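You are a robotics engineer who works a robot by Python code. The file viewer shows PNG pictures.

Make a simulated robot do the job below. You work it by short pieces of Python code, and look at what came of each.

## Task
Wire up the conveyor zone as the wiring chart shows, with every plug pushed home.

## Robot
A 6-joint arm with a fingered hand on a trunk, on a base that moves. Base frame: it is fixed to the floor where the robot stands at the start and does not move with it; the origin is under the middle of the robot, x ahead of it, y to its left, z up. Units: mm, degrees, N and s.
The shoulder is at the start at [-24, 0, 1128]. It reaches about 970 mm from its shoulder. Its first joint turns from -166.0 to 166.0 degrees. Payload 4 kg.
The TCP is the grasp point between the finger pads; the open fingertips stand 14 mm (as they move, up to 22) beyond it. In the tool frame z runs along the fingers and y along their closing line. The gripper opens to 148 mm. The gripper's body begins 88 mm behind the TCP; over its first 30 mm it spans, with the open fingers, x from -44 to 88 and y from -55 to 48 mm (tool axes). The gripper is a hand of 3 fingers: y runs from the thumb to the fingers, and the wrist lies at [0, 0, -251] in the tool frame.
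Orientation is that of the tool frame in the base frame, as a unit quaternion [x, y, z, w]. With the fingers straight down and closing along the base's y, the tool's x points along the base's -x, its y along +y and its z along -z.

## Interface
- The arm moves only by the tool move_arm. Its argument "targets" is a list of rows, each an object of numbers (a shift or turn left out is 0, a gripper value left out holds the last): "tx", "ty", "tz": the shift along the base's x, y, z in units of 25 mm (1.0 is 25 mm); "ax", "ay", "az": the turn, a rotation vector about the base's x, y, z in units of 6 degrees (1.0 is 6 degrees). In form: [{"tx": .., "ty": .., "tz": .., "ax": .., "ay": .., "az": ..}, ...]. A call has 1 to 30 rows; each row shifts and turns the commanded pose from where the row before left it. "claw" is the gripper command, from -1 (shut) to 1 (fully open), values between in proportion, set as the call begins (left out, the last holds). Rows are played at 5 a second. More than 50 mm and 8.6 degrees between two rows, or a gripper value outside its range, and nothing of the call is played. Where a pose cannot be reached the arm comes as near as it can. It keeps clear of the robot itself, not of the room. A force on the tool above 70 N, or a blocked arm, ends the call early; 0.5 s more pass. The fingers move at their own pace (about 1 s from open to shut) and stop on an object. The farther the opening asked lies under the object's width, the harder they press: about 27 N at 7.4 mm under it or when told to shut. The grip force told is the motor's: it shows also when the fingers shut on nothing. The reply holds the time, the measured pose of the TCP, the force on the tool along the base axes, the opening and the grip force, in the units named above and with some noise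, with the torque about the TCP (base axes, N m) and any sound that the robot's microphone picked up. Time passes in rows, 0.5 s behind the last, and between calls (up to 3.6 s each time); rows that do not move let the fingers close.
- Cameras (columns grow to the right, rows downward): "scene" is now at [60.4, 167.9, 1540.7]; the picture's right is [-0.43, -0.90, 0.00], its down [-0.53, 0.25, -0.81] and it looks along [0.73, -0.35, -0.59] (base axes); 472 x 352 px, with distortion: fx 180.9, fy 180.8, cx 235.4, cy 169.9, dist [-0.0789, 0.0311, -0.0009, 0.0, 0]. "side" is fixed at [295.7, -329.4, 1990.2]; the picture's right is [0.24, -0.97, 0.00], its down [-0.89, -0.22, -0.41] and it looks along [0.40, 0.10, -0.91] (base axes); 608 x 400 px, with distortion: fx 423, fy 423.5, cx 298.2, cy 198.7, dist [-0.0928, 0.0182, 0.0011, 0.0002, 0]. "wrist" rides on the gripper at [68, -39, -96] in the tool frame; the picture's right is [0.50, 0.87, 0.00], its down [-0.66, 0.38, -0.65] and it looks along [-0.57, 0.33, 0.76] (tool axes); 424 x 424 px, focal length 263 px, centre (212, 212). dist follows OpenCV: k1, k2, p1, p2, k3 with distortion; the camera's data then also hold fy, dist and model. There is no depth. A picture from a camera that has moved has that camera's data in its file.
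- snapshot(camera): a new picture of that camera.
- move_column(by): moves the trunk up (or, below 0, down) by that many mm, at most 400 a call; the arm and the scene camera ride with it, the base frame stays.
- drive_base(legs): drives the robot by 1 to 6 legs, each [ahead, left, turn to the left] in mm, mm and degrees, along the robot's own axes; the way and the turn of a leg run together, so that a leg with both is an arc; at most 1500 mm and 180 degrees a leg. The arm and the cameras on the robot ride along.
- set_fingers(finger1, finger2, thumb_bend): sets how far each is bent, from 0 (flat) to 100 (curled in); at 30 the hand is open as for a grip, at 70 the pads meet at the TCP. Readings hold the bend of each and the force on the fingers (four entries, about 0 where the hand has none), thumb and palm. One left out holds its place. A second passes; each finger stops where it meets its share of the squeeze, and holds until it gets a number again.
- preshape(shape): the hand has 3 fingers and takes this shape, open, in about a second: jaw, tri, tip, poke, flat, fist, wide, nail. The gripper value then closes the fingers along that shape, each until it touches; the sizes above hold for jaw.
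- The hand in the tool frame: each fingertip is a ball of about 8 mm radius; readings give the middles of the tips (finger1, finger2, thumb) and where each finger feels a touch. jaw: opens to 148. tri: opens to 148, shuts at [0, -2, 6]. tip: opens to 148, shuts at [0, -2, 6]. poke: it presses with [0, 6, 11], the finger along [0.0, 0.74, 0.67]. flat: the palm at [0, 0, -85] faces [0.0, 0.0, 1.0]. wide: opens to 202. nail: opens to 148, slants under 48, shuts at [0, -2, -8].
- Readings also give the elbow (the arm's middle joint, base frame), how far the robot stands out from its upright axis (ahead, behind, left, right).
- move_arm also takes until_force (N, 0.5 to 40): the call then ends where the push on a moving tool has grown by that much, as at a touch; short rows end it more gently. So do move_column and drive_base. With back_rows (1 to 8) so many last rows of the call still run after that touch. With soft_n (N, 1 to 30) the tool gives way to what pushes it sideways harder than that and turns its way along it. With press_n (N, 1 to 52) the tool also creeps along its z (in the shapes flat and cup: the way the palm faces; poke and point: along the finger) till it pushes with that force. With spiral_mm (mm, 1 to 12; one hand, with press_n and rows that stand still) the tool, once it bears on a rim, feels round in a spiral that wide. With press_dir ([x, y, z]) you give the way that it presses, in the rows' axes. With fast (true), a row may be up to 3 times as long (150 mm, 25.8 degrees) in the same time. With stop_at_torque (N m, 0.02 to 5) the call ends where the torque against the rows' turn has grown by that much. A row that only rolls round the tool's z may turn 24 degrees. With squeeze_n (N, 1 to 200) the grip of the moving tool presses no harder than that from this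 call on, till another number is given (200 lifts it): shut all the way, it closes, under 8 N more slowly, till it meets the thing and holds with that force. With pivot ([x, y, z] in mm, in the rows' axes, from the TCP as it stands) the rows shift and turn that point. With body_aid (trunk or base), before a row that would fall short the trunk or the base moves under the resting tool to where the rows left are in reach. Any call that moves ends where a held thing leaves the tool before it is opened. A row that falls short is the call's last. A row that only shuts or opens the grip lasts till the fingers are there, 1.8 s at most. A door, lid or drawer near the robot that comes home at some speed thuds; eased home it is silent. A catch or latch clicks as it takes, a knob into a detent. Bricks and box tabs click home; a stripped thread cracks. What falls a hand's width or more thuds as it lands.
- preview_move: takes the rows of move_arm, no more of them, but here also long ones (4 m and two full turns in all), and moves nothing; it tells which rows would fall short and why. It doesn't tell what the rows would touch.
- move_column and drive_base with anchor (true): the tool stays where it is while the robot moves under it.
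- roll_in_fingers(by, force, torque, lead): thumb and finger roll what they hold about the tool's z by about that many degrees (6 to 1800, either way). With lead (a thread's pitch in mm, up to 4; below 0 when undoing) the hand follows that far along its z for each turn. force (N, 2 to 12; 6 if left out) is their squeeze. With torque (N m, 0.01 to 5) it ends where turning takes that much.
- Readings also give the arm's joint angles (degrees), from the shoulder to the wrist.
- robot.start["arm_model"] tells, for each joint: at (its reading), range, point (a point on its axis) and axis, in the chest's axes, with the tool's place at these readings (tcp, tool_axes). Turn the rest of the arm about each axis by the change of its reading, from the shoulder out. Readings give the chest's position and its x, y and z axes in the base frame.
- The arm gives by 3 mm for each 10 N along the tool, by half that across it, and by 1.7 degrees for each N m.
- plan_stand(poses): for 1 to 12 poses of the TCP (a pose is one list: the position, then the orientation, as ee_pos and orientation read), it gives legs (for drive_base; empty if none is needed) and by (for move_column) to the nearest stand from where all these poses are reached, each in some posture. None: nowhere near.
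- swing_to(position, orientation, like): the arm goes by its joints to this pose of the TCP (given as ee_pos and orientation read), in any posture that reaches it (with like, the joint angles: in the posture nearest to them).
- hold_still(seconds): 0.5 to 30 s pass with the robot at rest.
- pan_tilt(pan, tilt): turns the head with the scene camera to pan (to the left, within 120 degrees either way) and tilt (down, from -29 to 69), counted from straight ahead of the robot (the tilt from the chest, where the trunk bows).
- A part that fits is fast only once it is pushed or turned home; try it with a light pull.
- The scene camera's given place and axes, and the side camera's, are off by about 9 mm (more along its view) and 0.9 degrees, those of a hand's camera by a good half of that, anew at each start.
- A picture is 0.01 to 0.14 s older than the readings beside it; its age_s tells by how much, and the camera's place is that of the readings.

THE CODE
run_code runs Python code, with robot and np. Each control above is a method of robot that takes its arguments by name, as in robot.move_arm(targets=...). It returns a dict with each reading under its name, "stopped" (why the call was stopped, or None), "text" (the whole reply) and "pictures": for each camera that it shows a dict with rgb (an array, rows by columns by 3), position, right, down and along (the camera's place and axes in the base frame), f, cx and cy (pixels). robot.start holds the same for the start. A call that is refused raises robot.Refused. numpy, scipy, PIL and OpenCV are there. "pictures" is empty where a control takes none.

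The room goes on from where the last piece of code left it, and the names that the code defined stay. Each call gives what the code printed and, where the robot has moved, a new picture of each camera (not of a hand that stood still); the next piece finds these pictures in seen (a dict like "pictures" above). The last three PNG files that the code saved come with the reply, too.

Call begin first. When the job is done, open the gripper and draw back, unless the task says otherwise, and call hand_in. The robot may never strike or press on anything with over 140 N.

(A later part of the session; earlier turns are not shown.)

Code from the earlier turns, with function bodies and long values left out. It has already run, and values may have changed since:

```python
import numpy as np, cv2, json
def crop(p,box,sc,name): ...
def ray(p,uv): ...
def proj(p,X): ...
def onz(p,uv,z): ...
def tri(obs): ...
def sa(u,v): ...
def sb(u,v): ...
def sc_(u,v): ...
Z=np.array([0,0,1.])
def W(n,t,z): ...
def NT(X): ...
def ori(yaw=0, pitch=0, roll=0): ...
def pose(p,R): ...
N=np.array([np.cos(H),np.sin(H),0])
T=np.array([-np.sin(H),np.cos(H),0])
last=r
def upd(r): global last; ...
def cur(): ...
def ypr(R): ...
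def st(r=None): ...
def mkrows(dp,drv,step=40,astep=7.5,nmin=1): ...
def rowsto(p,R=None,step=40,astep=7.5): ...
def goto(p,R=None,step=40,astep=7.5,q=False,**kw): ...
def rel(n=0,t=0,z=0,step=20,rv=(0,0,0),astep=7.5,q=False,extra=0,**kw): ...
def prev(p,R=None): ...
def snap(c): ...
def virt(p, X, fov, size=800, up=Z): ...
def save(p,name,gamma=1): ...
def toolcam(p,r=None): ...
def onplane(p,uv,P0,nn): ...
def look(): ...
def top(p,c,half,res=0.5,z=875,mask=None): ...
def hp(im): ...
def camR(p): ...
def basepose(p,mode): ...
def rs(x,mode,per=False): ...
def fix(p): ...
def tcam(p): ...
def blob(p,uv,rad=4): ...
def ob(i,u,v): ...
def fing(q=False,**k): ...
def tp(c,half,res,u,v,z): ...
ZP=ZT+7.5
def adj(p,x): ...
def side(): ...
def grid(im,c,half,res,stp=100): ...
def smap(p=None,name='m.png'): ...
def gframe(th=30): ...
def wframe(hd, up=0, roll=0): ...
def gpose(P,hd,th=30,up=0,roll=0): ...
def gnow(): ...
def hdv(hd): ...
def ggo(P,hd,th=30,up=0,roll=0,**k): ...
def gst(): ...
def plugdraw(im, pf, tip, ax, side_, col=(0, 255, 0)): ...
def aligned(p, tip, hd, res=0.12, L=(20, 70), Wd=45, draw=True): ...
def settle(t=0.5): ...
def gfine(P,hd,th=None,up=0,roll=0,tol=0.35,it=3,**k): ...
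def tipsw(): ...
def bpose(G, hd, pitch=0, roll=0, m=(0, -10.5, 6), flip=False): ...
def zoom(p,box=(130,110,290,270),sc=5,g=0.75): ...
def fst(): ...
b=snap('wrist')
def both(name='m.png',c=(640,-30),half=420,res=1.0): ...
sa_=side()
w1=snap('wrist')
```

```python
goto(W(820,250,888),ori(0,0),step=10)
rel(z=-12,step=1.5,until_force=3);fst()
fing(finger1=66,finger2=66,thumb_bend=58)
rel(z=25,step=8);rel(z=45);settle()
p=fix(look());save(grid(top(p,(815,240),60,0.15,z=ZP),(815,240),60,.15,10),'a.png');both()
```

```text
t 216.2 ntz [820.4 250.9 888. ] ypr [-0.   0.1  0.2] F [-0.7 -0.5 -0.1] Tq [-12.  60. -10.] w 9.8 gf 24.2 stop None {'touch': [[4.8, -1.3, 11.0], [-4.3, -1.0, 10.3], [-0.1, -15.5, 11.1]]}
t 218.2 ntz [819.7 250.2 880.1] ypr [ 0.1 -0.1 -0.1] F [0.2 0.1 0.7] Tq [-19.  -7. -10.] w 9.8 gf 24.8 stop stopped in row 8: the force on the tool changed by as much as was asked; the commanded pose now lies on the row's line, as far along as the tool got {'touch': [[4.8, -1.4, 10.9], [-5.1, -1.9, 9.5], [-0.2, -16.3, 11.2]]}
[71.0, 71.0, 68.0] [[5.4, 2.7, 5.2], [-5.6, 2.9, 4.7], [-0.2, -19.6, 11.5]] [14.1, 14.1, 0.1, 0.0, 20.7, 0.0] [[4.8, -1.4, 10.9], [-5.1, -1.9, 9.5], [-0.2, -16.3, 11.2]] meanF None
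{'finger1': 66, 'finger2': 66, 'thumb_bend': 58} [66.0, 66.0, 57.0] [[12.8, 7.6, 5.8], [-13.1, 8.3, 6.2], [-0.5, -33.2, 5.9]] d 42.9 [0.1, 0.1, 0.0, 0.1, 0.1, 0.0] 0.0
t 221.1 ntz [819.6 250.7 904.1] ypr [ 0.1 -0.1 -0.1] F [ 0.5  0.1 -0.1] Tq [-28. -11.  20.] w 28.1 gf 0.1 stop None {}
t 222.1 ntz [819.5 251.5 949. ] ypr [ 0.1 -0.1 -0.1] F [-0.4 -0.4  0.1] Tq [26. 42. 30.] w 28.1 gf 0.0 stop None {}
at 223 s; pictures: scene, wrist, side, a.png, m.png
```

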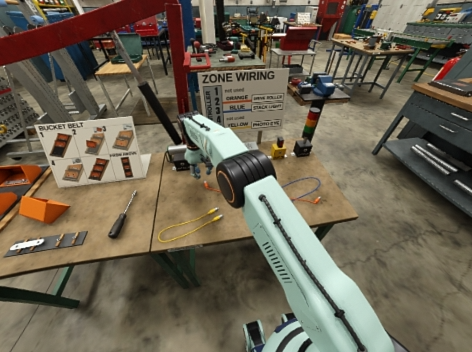

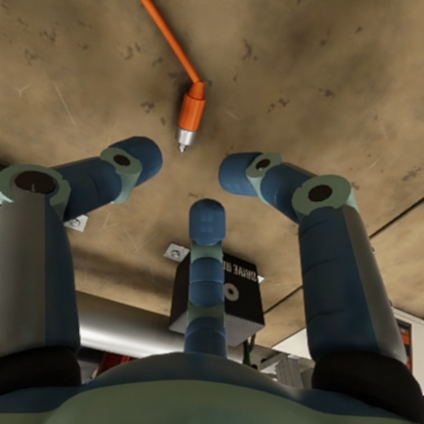

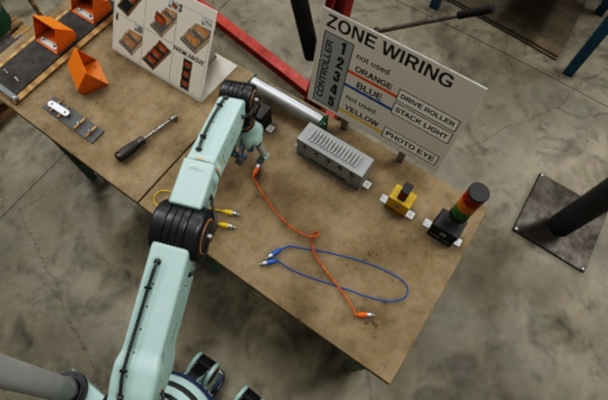

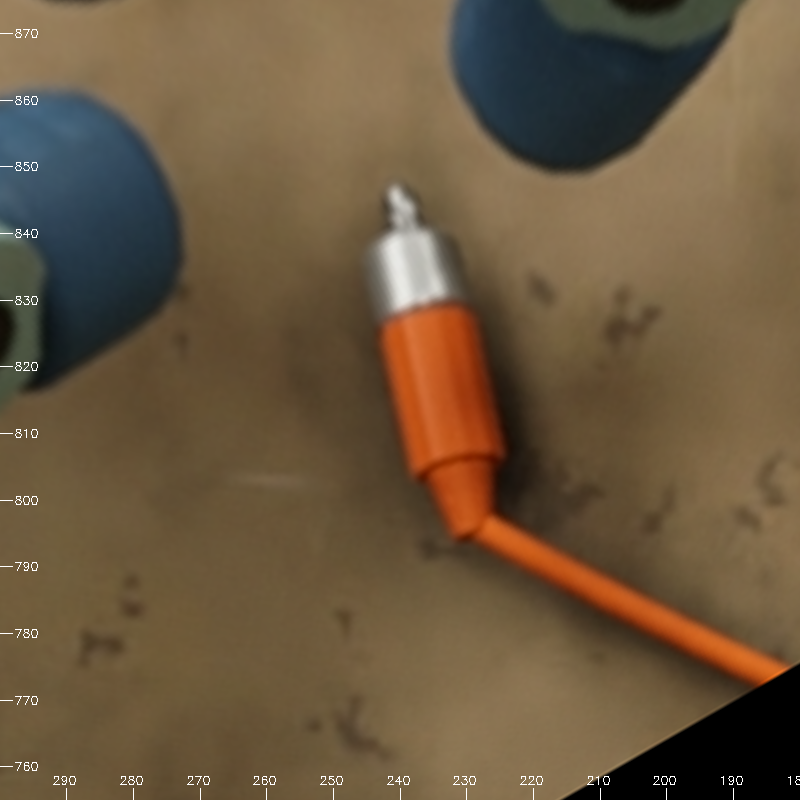

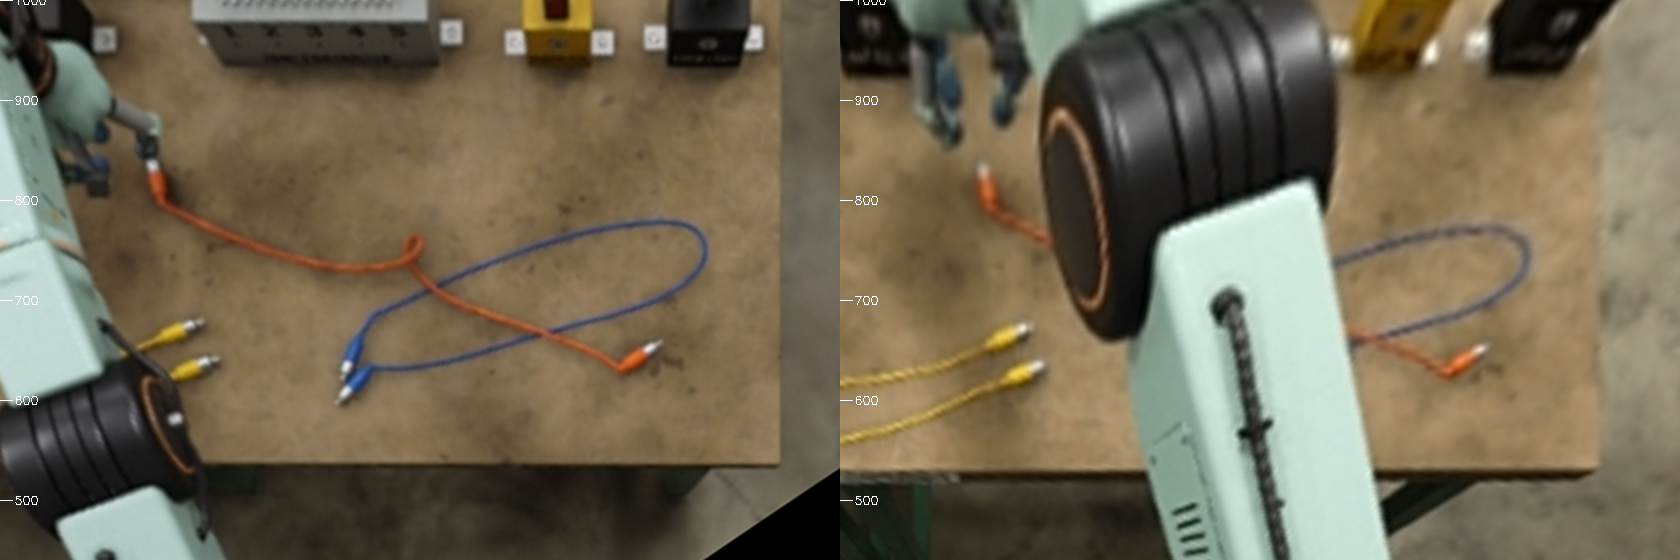

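```python
PIT=30;MG=(0,-10.5,6)
def fp(G,hd,pitch=None,roll=0,m=None): return bpose(G,hd,PIT if pitch is None else pitch,roll,MG if m is None else m,flip=True)
tip=W(847.5,240.5,ZP);hd=11.5
goto(W(790,240,960),ori(-90,0));goto(W(790,240,960),ori(hd-180,0))
G=tip-hdv(hd)*34
goto(*fp(G+Z*50,hd))
fing(finger1=69,finger2=69,thumb_bend=57)
goto(*fp(G+Z*22,hd));settle()
p=fix(look());im,mp=aligned(p,tip,hd);save(im,'a.png');print(tipsw(),NT(G),last['joint angles'])
```

```text
t 226.1 ntz [790.7 239.7 961.1] ypr [-90.2  -0.3   0. ] F [-0. -1. -1.] Tq [-28. -11.   0.] w 28.1 gf 0.0 stop None {}
t 228.7 ntz [789.  239.2 960.4] ypr [-168.6   -0.1   -0.1] F [ 0.5 -0.2 -0.1] Tq [ 37. -39.  20.] w 28.1 gf 0.0 stop None {}
t 229.9 ntz [813.3 222.5 922.8] ypr [-168.2  -29.8    0.2] F [ 0.4 -0.6 -0.4] Tq [13. -6. 10.] w 28.1 gf 0.1 stop None {}
{'finger1': 69, 'finger2': 69, 'thumb_bend': 57} [69.0, 69.0, 57.0] [[9.1, 4.5, 6.1], [-8.9, 4.6, 5.8], [-0.4, -33.6, 5.7]] d 39.3 [0.0, 0.1, 0.1, 0.0, 0.1, 0.0] 0.0
t 231.9 ntz [812.7 223.5 895.8] ypr [-168.4  -30.    -0.2] F [-0.  -0.5 -0.6] Tq [ 15. -37.  20.] w 24.8 gf 0.1 stop None {}
[[824.1 221.3 895.2]
 [808.7 218.1 886.4]
 [808.2 256.9 890.9]] [814.2 233.7 868.8] [-20.0, 41.6, 0.0, 89.8, -28.8, 13.2, 124.6]
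at 233 s; pictures: scene, wrist, side, a.png
```

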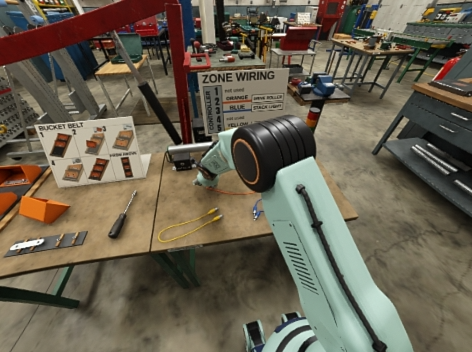

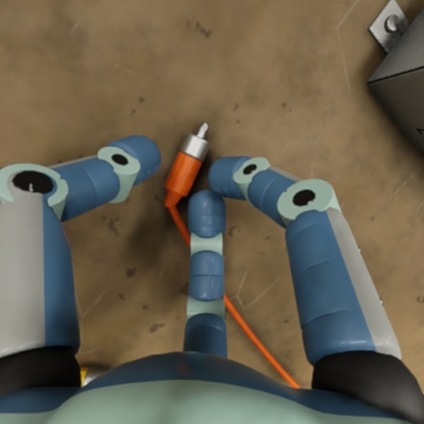

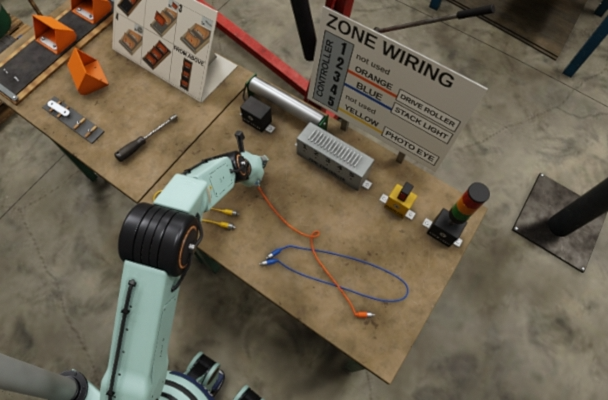

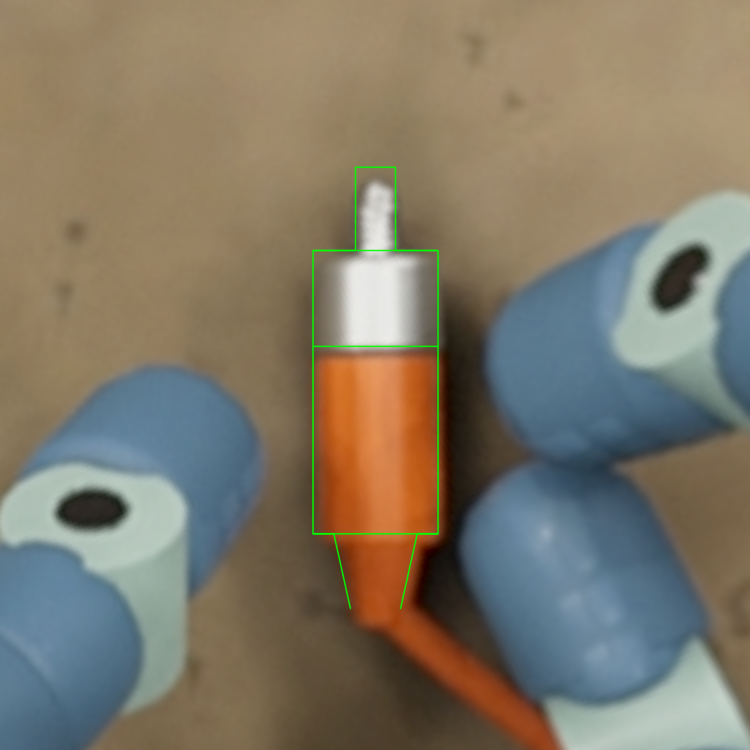

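```python
tip=mp(376,180)
rel(z=150)
r=upd(robot.move_column(by=-100));st();print({k:r[k] for k in('joint angles','stands out','chest position','chest axes','trunk travel left (down, up)','elbow')},NT(np.array(r['chest position'])))
G=tip-hdv(hd)*34
goto(*fp(G+Z*22,hd),step=15);settle()
p=fix(look());im,mp=aligned(p,tip,hd);save(im,'a.png');print(tipsw(),NT(G),last['joint angles'],last['chest position'])
```

```text
t 234.9 ntz [ 813.9  223.1 1048.2] ypr [-168.4  -30.    -0.2] F [-0.4 -0.7 -0.6] Tq [-9. -4.  0.] w 24.8 gf 0.1 stop None {}
t 236.6 ntz [814.7 222.5 948.6] ypr [-168.5  -30.    -0.2] F [-0.5 -0.3  0.2] Tq [  7. -19. -40.] w 24.8 gf 0.0 stop None {}
{'joint angles': [-20.6, 27.3, 0.0, 81.8, -14.6, 31.7, 108.6], 'stands out': [662.0, 313.0, 347.0, 260.0], 'chest position': [109.5, -42.5, 1031.9], 'chest axes': [[0.9178, -0.3503, -0.187], [0.3565, 0.9343, 0.0], [0.1747, -0.0667, 0.9824]], 'trunk travel left (down, up)': [-177.0, 140.0], 'elbow': [396.5, -73.1, 1299.3]} [ 117.5    0.2 1031.9]
t 237.8 ntz [809.5 222.1 895.2] ypr [-168.4  -29.8    0.3] F [ 0.3  0.  -0.4] Tq [  4.  -9. -20.] w 24.8 gf 0.1 stop None {}
[[821.3 221.2 894.1]
 [805.9 217.9 885.4]
 [805.4 256.8 889.5]] [812.6 233.3 868.8] [-20.6, 30.8, 0.0, 85.3, -18.9, 25.3, 113.1] [109.4, -42.4, 1031.9]
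at 239 s; pictures: scene, wrist, side, a.png
```

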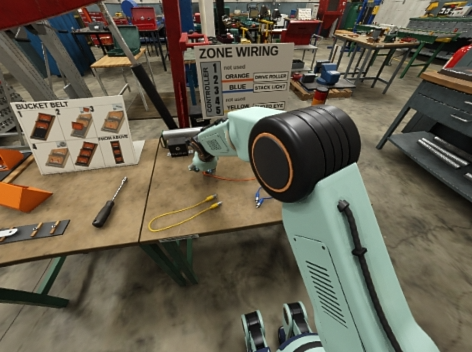

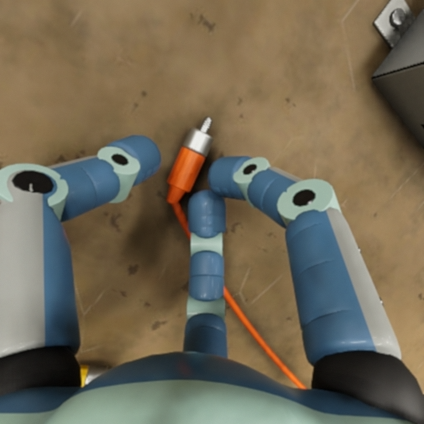

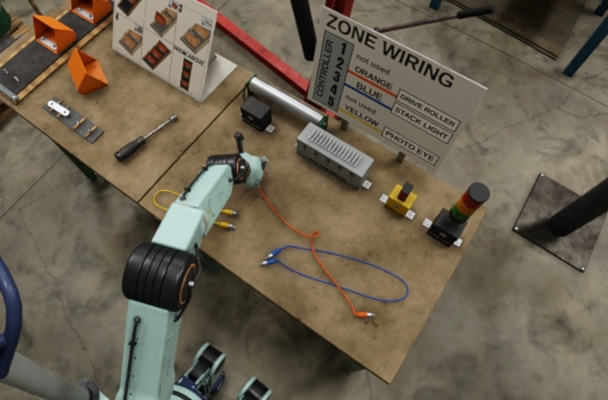

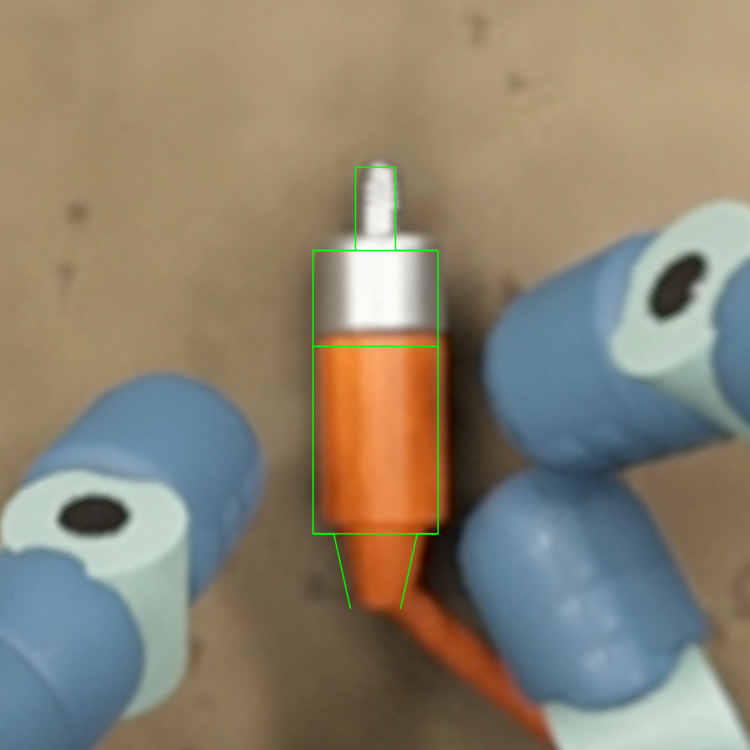

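```python
d=hdv(hd)*2;rel(n=d@N,t=d@T,z=-12,step=6,q=True)
rel(z=-9,step=1,until_force=3);fst();print(tipsw())
p0=look()
fing(finger1=73,finger2=73,thumb_bend=73);st();fst();print(tipsw())
p1=look()
save(np.hstack([aligned(fix(p),tip,hd)[0] for p in(p0,p1)]),'a.png')
```

```text
t 242.2 ntz [813.8 223.4 878.1] ypr [-168.4  -30.     0.3] F [1.  0.4 4.1] Tq [-19.  -7. -20.] w 24.6 gf 1.9 stop stopped in row 9: the force on the tool changed by as much as was asked; the commanded pose now lies on the row's line, as far along as the tool got {'touch': [None, [-10.9, 0.0, 14.3], None]}
[69.0, 69.0, 56.0] [[9.1, 4.5, 6.1], [-8.9, 4.6, 5.8], [-0.4, -33.6, 5.7]] [0.0, 3.8, 0.0, 0.1, 0.0, 0.0] [None, [-10.9, 0.0, 14.3], None] meanF None
[[825.4 221.1 877.4]
 [810.  217.8 868.6]
 [809.4 256.7 872.8]]
{'finger1': 73, 'finger2': 73, 'thumb_bend': 73} [71.0, 71.0, 68.0] [[7.0, 4.6, 4.1], [-5.8, 4.3, 4.4], [0.3, -19.5, 10.1]] d 25.7 [14.3, 14.1, 0.2, 0.0, 27.0, 0.0] 27.5
t 244.8 ntz [812.9 223.2 879.4] ypr [-168.4  -30.     0. ] F [ 0.2 -3.2  6.8] Tq [ 98. -58. -10.] w 9.5 gf 27.5 stop None {'touch': [[6.1, 0.2, 10.5], [-4.1, 0.1, 9.3], [-2.1, -15.7, 13.3]]}
[71.0, 71.0, 68.0] [[7.0, 4.6, 4.1], [-5.8, 4.3, 4.4], [0.3, -19.5, 10.1]] [14.3, 14.1, 0.2, 0.0, 27.0, 0.0] [[6.1, 0.2, 10.5], [-4.1, 0.1, 9.3], [-2.1, -15.7, 13.3]] meanF [-0.5 -2.1  6. ]
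[[821.8 220.4 879.4]
 [811.  218.5 872.7]
 [814.2 243.4 870.8]]
at 245 s; pictures: scene, wrist, side, a.png
```

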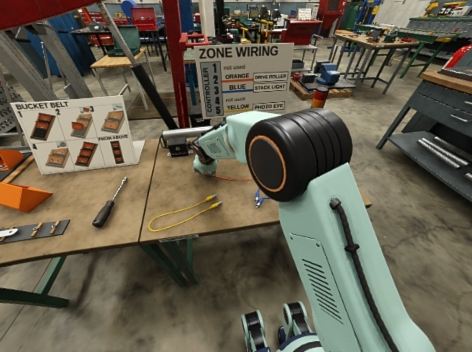

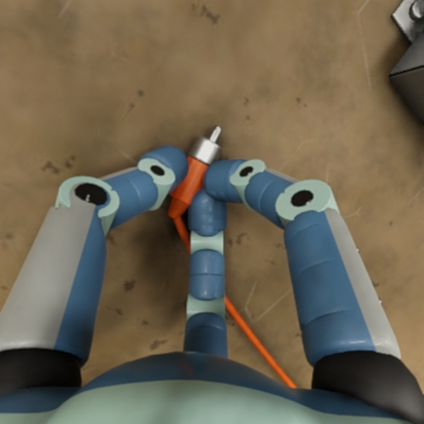

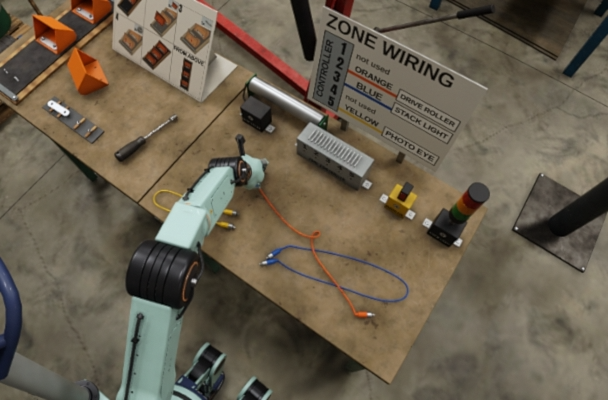

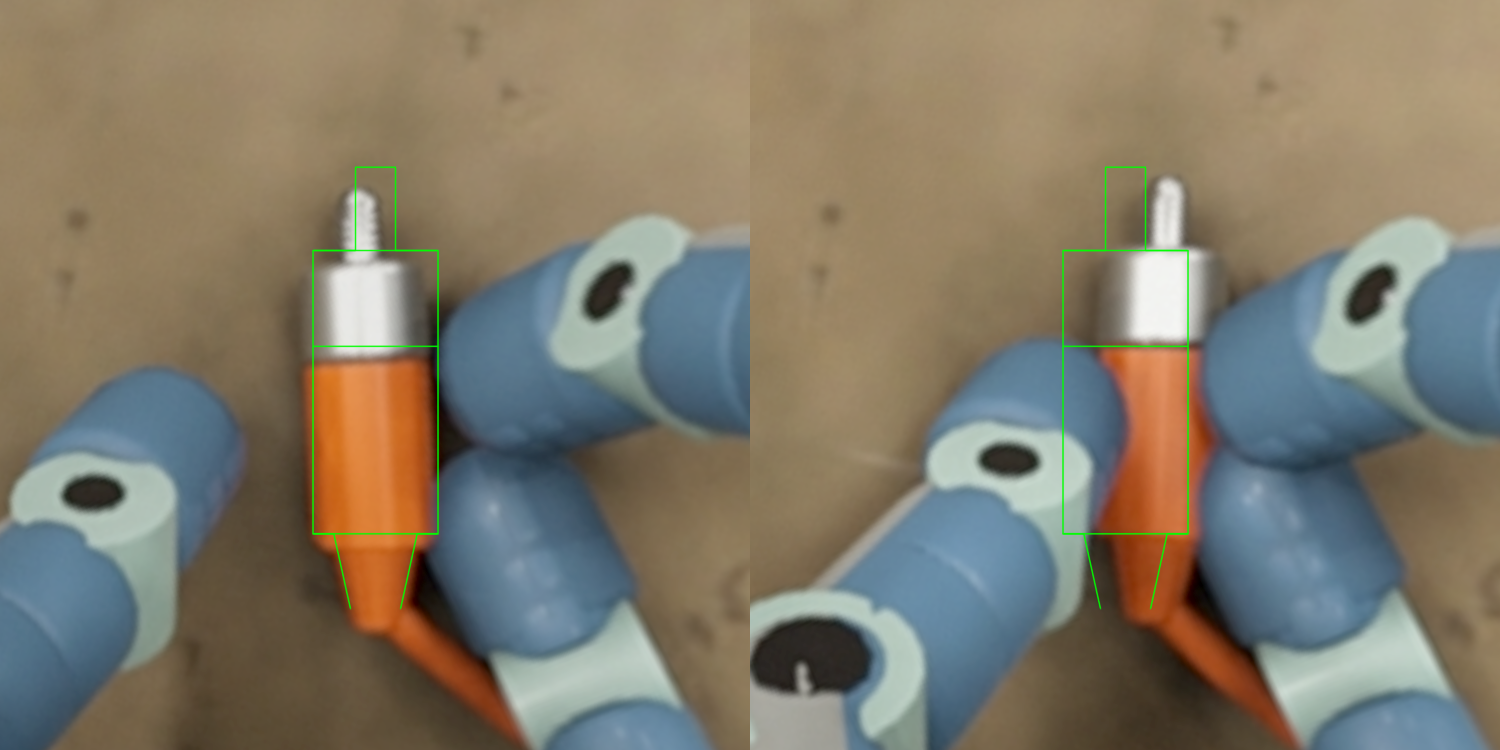

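```python
rel(z=6,step=2);settle();fst();a=look()
rel(z=34,step=10);settle(2);fst();b=look()
save(np.hstack([zoom(x,(140,105,260,235),sc=5) for x in(p1,a,b)]),'a.png')
P=cur()[0];save(np.hstack([virt(side(),P,8,600)['rgb'],virt(snap('scene'),P,14,600)['rgb']]),'b.png')
```

```text
t 246.3 ntz [814.3 222.8 883.1] ypr [-168.4  -29.8    0.2] F [-0.6  0.4  3.5] Tq [ 50.   9. -10.] w 0.4 gf 11.8 stop None {'touch': [[-2.5, -2.6, 5.8], [-8.0, 1.4, 11.2], [-2.0, -10.5, 10.6]]}
[70.0, 69.0, 70.0] [[6.6, 5.1, 5.4], [-4.0, 11.9, 5.1], [0.1, -3.6, 7.4]] [0.0, 8.9, 0.0, 0.0, 11.7, 0.0] [None, [-3.5, 8.0, 12.3], [-1.5, -1.9, 10.5]] meanF [-0.2 -0.1  3.4]
t 248.6 ntz [812.9 222.4 892.4] ypr [-168.4  -29.8    0.3] F [-0.3  0.2  0. ] Tq [-39.  17.   0.] w 0.0 gf 0.1 stop stopped in row 3: the held thing left the tool; the commanded pose is now the measured one {}
[69.0, 71.0, 70.0] [[6.5, 5.4, 4.8], [-5.1, 6.7, 3.6], [-0.1, -2.7, 5.2]] [0.0, 0.0, 0.0, 0.0, 0.0, 0.0] None meanF [-0.1  0.   0. ]
at 254 s; pictures: scene, wrist, side, a.png, b.png
```

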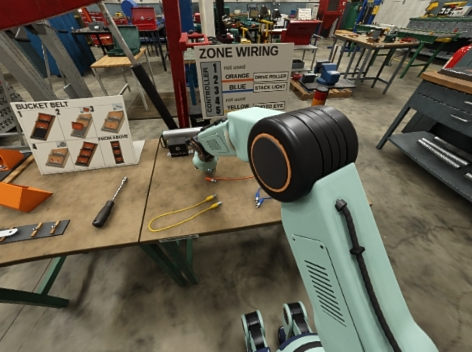

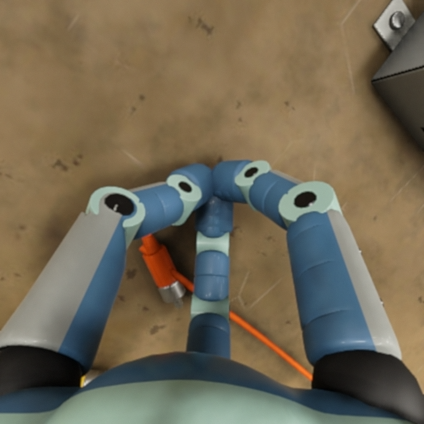

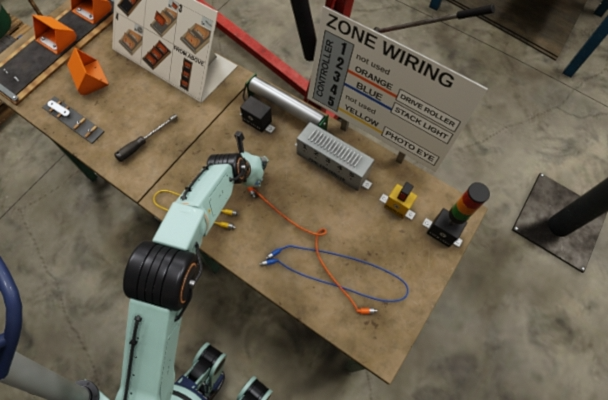

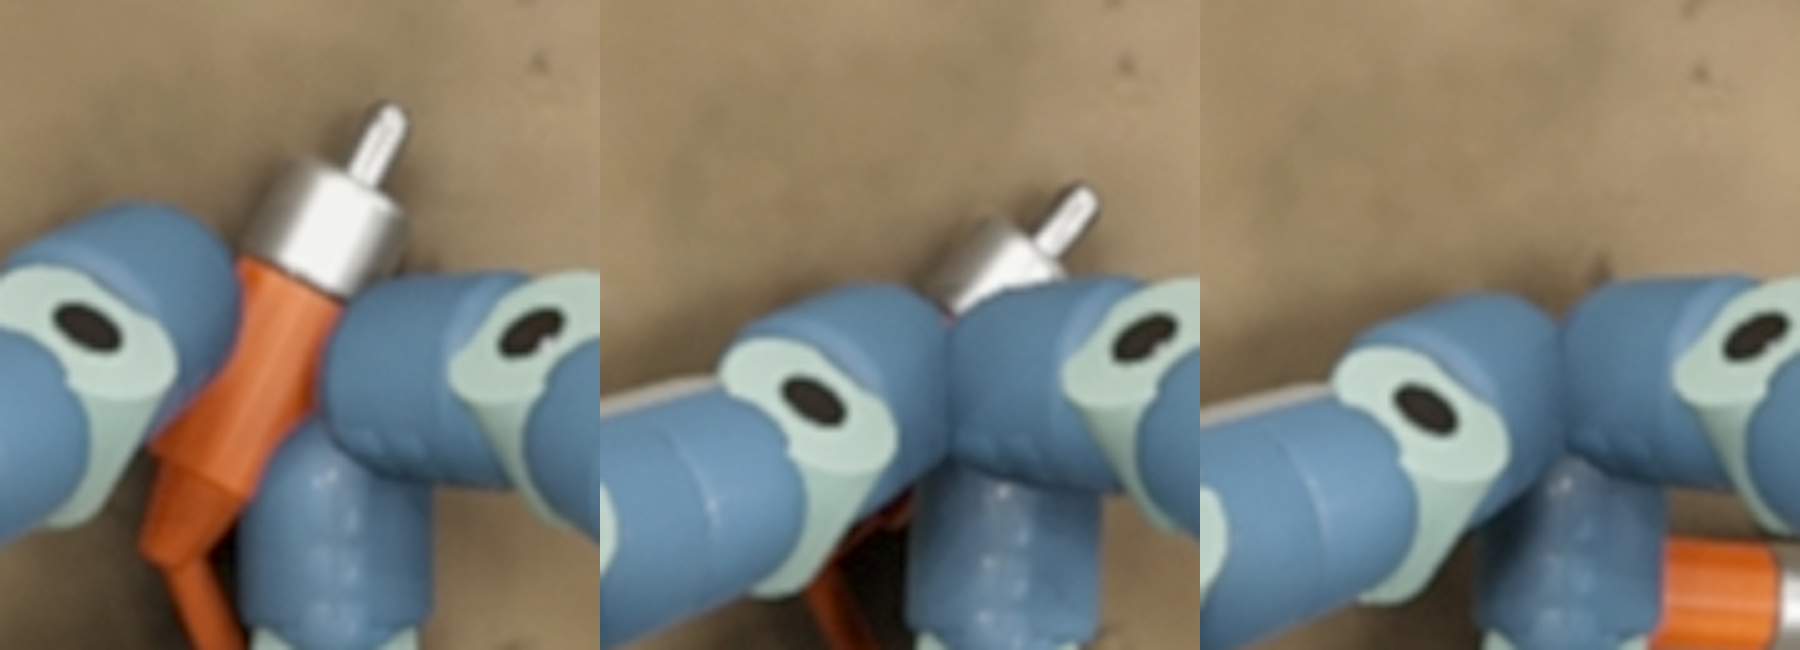

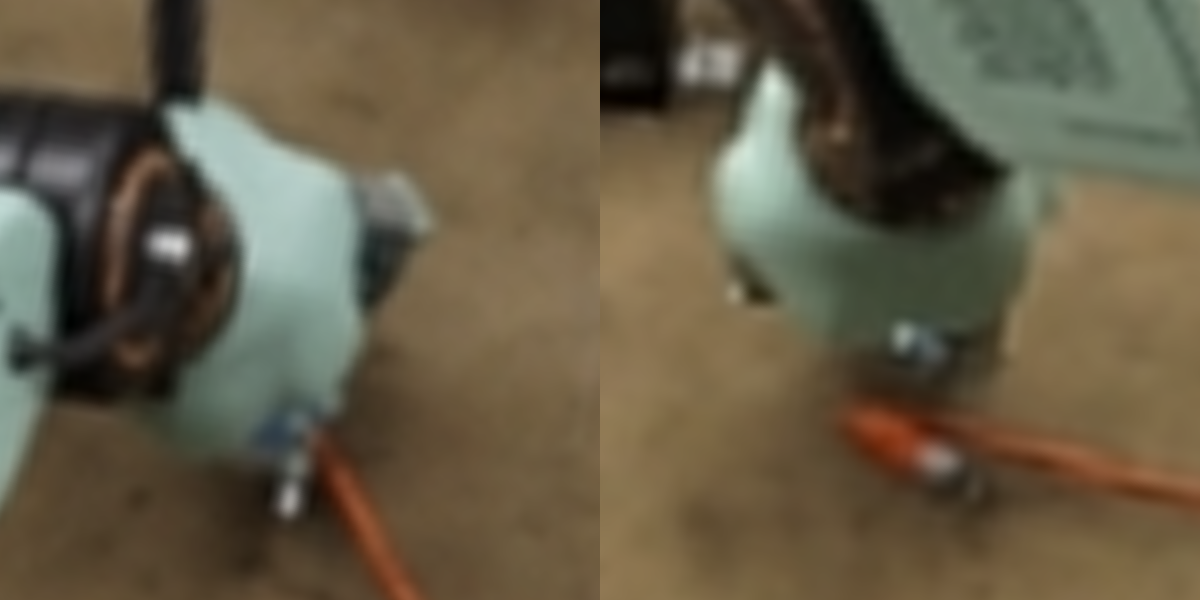

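```python
rel(z=50)
upd(robot.move_arm(targets=[dict(tx=0.)]*3,claw=0.4))
goto(W(770,215,945),ori(-168,0));settle()
p=fix(look());save(grid(top(p,(770,215),80,0.2,z=ZP),(770,215),80,.2,10),'a.png');both()
```

```text
t 257.0 ntz [811.3 221.6 944.4] ypr [-168.4  -29.7    0.3] F [ 0.  -0.3  1. ] Tq [ 24. -34.   0.] w 0.0 gf 0.1 stop None {}
t 259.9 ntz [770.8 215.9 943.5] ypr [-168.2    0.    -0.1] F [ 0.4 -0.5  0.2] Tq [ 13.  -6. -10.] w 103.6 gf 0.1 stop None {}
at 261 s; pictures: scene, wrist, side, a.png, m.png
```

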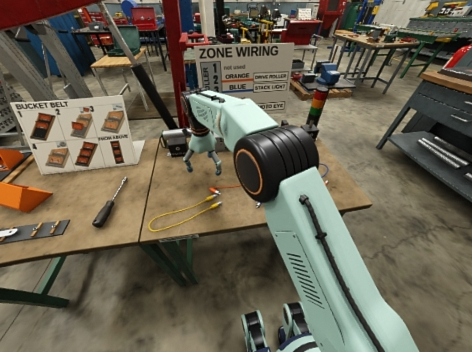

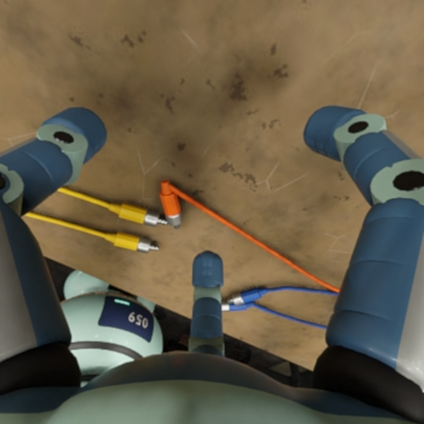

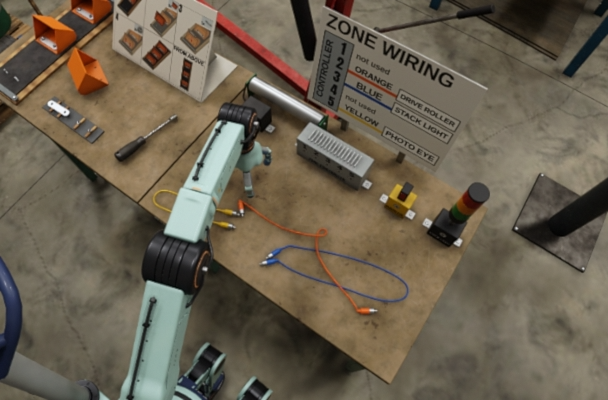

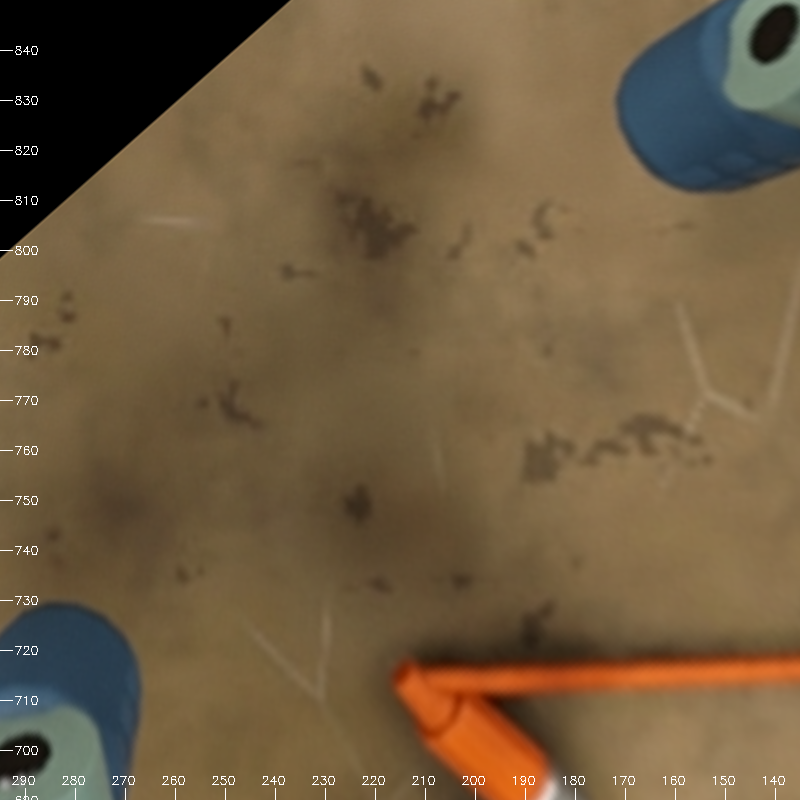

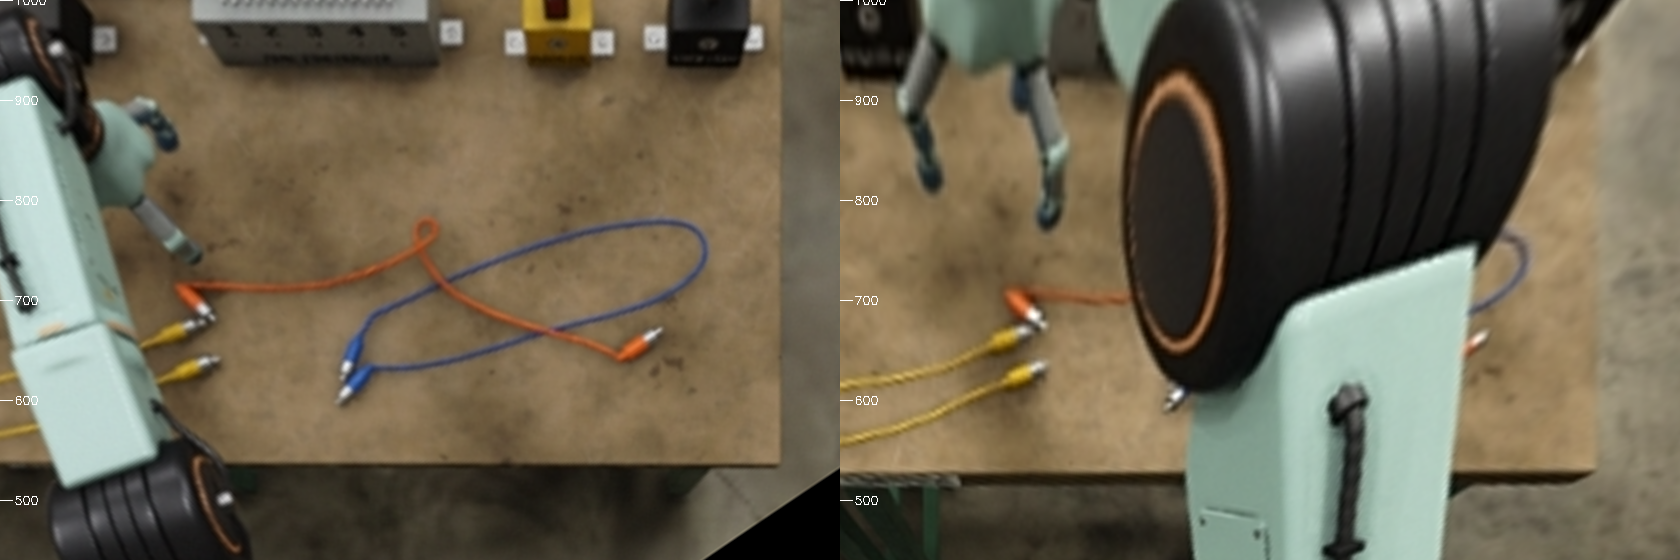

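```python
goto(W(700,-50,1000),ori(-200,0))
robot.move_arm(targets=[dict(tx=0.)],squeeze_n=12)
tip=W(671,-272,ZP);hd=-55;PIT=25
goto(*fp(tip-hdv(hd)*34+Z*70,hd))
fing(finger1=71,finger2=71,thumb_bend=57)
goto(*fp(tip-hdv(hd)*34+Z*28,hd));settle()
p=fix(look());im,mp=aligned(p,tip,hd);save(im,'a.png');print(tipsw(),last['joint angles'])
```

```text
t 263.0 ntz [ 699.8  -48.9 1000.8] ypr [160.3  -0.    0. ] F [-0.4  0.1 -0.4] Tq [ 30. -21.  30.] w 103.6 gf 0.0 stop None {}
t 264.9 ntz [ 641.8 -246.5  943.8] ypr [124.7 -25.2  -0. ] F [0.2 0.2 0.3] Tq [ -9.  -4. -40.] w 103.6 gf 0.1 stop None {}
{'finger1': 71, 'finger2': 71, 'thumb_bend': 57} [58.0, 57.0, 56.0] [[24.9, 13.5, 9.9], [-26.1, 14.6, 10.1], [0.1, -34.0, 6.6]] d 53.7 [0.0, 0.0, 0.1, 0.0, 0.0, 0.0] 0.2
t 267.7 ntz [ 641.3 -250.1  901.8] ypr [124.8 -25.   -0.2] F [-0.   0.9  0.6] Tq [ 0.  0. 20.] w 24.8 gf 0.2 stop None {}
[[ 643.8 -258.8  899.7]
 [ 636.  -248.5  894.7]
 [ 671.2 -233.3  895.4]] [22.5, 15.2, 0.0, 110.5, -22.9, 25.2, 143.3]
at 269 s; pictures: scene, wrist, side, a.png
```

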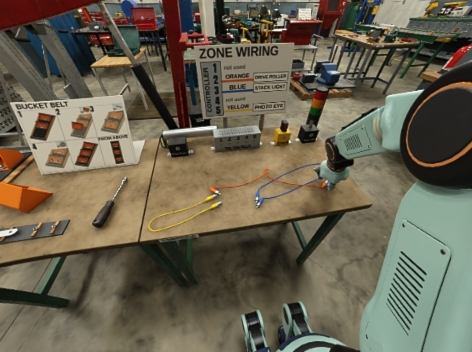

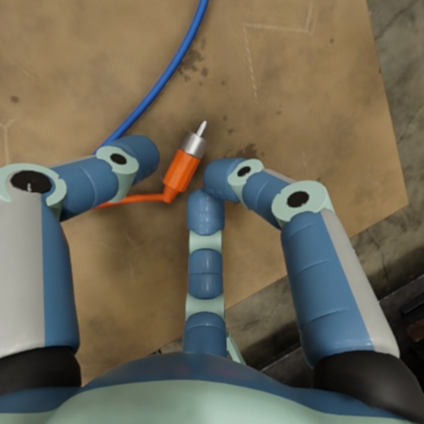

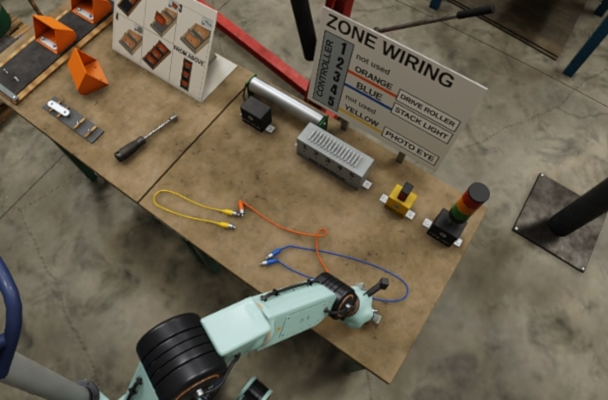

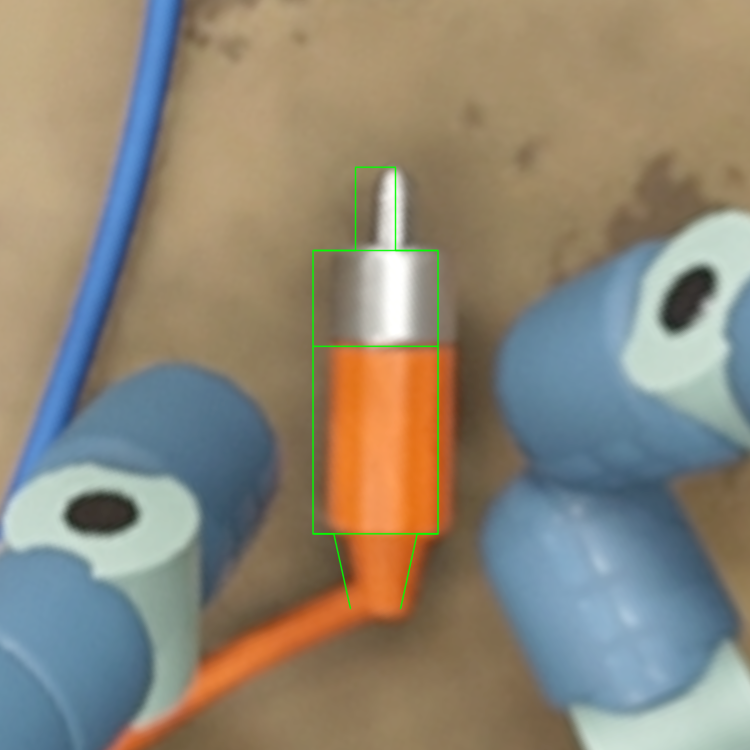

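```python
tip=mp(393,166);hd=-55.5;MG=(0,-13.5,6)
G=tip-hdv(hd)*33
goto(*fp(G+Z*10,hd),step=6)
rel(z=-10,step=1,until_force=3);fst();print(tipsw())
p0=look()
fing(finger1=72,finger2=72,thumb_bend=72);st();fst();print(tipsw())
p1=look()
save(np.hstack([aligned(fix(p),tip,hd)[0] for p in(p0,p1)]),'a.png')
```

```text
t 269.7 ntz [ 636.5 -252.6  884.3] ypr [124.8 -24.8  -0. ] F [-0.1 -0.5 -1. ] Tq [ -8. -35. -20.] w 22.9 gf 0.1 stop None {}
t 272.2 ntz [ 638.  -250.6  874.8] ypr [124.9 -24.9  -0.1] F [-1.   0.4  2.3] Tq [ -2.  32. -20.] w 23.0 gf 0.4 stop None {}
[70.0, 71.0, 56.0] [[6.6, 3.5, 6.2], [-6.4, 3.2, 5.2], [0.1, -34.0, 6.6]] [0.1, 0.0, 0.0, 0.0, 0.2, 0.1] None meanF None
[[ 640.  -259.6  872. ]
 [ 633.3 -249.4  867.4]
 [ 667.5 -233.5  868.9]]
{'finger1': 72, 'finger2': 72, 'thumb_bend': 72} [70.0, 70.0, 67.0] [[7.8, 5.6, 4.0], [-6.3, 5.2, 5.1], [0.1, -19.9, 10.4]] d 27.4 [0.0, 0.1, 0.1, 0.1, 12.4, 0.0] 6.0
t 274.6 ntz [ 639.  -251.3  879.2] ypr [124.6 -25.4  -0.5] F [1.4 2.7 9.4] Tq [ 141. -224.   40.] w 11.8 gf 6.0 stop None {'touch': [None, None, [-4.1, -20.6, 16.8]]}
[70.0, 70.0, 67.0] [[7.8, 5.6, 4.0], [-6.3, 5.2, 5.1], [0.1, -19.9, 10.4]] [0.0, 0.1, 0.1, 0.1, 12.4, 0.0] [None, None, [-4.1, -20.6, 16.8]] meanF [1.9 2.5 8.8]
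[[ 639.4 -261.7  878.9]
 [ 632.8 -251.4  871.8]
 [ 658.1 -243.7  870. ]]
at 275 s; pictures: scene, wrist, side, a.png
```

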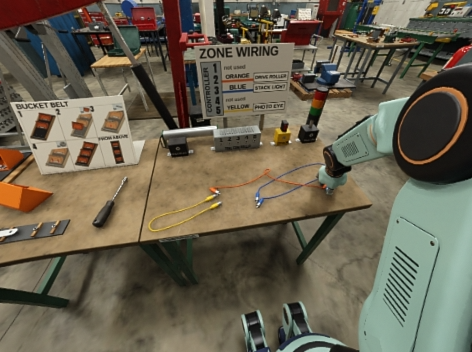

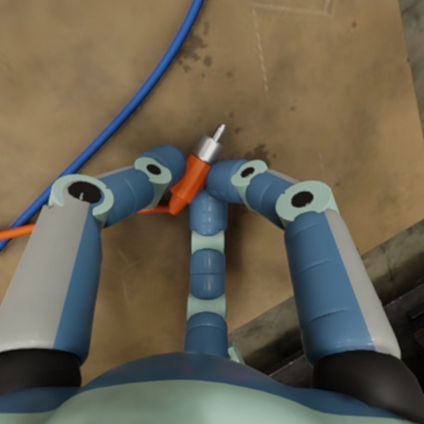

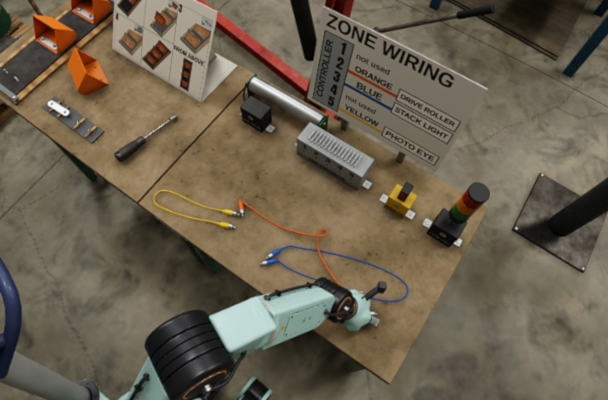

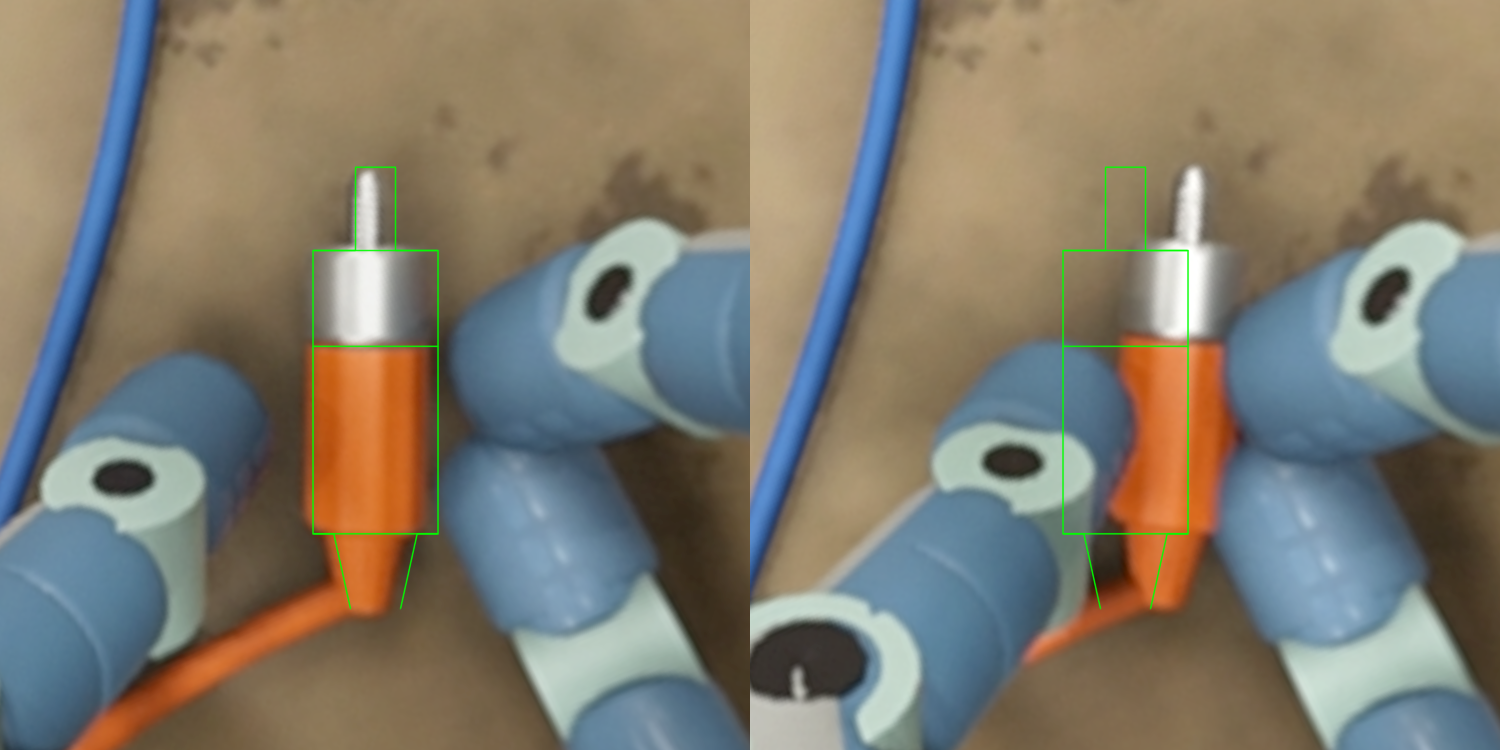

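```python
rel(z=3,q=True)
fing(thumb_bend=60);fst()
def spin(axis,deg,about=(0,0,0),astep=3,**k):
    # turn the tool about a world axis through a tool-frame point
    p,R=cur();r=upd(robot.move_arm(targets=mkrows(np.zeros(3),np.array(axis)*deg,astep=astep),pivot=list(map(float,R.apply(about))),**k));return r
spin(hdv(hd),5,(0,4,6));settle();st();print(tipsw())
for i in range(8):
    rel(z=-0.7,q=True);settle(.6)
    if last['mean force'][2]>1.0:break
fst();print(tipsw())
for b in(62,64,66,68):
    fing(thumb_bend=b,q=True);fst()
p1=look();save(aligned(fix(p1),tip,hd)[0],'a.png');print(tipsw())
```

```text
{'thumb_bend': 60} [70.0, 72.0, 60.0] [[7.0, 3.7, 5.0], [-6.2, 1.5, 4.3], [0.4, -27.8, 5.9]] d 32.2 [0.1, 0.0, 0.1, 0.0, 0.0, 0.1] 0.1
[70.0, 72.0, 60.0] [[7.0, 3.7, 5.0], [-6.2, 1.5, 4.3], [0.4, -27.8, 5.9]] [0.1, 0.0, 0.1, 0.0, 0.0, 0.1] None meanF [0.1 0.1 0.2]
t 278.9 ntz [ 637.7 -251.8  879.3] ypr [124.5 -25.4  -5.1] F [ 0.5 -0.5 -0.4] Tq [-7. 19. 10.] w 16.8 gf 0.1 stop None {}
[[ 639.6 -260.8  877.5]
 [ 634.9 -249.3  872.7]
 [ 662.6 -238.3  876.6]]
[70.0, 72.0, 61.0] [[7.0, 3.7, 5.0], [-3.8, 1.1, 3.7], [0.4, -26.6, 6.7]] [0.0, 0.0, 0.0, 0.0, 1.0, 0.0] [None, None, [-1.1, -19.2, 6.7]] meanF [ 0.2 -0.1  1.3]
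[[ 640.4 -259.9  872.1]
 [ 637.  -249.7  869. ]
 [ 662.6 -238.2  870.6]]
[70.0, 71.0, 63.0] [[7.6, 4.3, 5.1], [-6.2, 2.1, 4.7], [-0.1, -22.8, 7.1]] [0.0, 0.0, 0.1, 0.0, 4.1, 0.0] [None, None, [-3.8, -21.7, 11.4]] meanF [-0.1 -0.2  1.5]
[70.0, 71.0, 65.0] [[7.7, 5.2, 5.0], [-5.8, 3.7, 3.6], [0.3, -20.3, 7.6]] [0.0, 9.5, 0.1, 0.0, 9.7, 0.1] [None, [-2.0, -0.2, 5.7], [-1.1, -15.1, 7.5]] meanF [0.3 1.3 3.3]
[70.0, 71.0, 65.0] [[7.1, 6.1, 5.0], [-5.8, 3.7, 3.6], [0.3, -18.9, 6.5]] [0.0, 9.6, 0.0, 0.0, 11.6, 0.0] [None, [-4.5, 1.2, 4.5], [-0.8, -14.4, 7.1]] meanF [1.1 1.4 4. ]
[70.0, 71.0, 66.0] [[7.1, 6.1, 5.0], [-5.5, 4.5, 4.8], [-0.1, -19.2, 8.4]] [0.0, 10.7, 0.0, 0.0, 12.5, 0.1] [None, [-2.9, 0.4, 5.0], [-0.5, -14.1, 8.5]] meanF [0.5 1.5 5.6]
[[ 638.4 -261.9  873.6]
 [ 633.6 -251.2  868.5]
 [ 656.8 -243.1  869.7]]
at 294 s; pictures: scene, wrist, side, a.png
```

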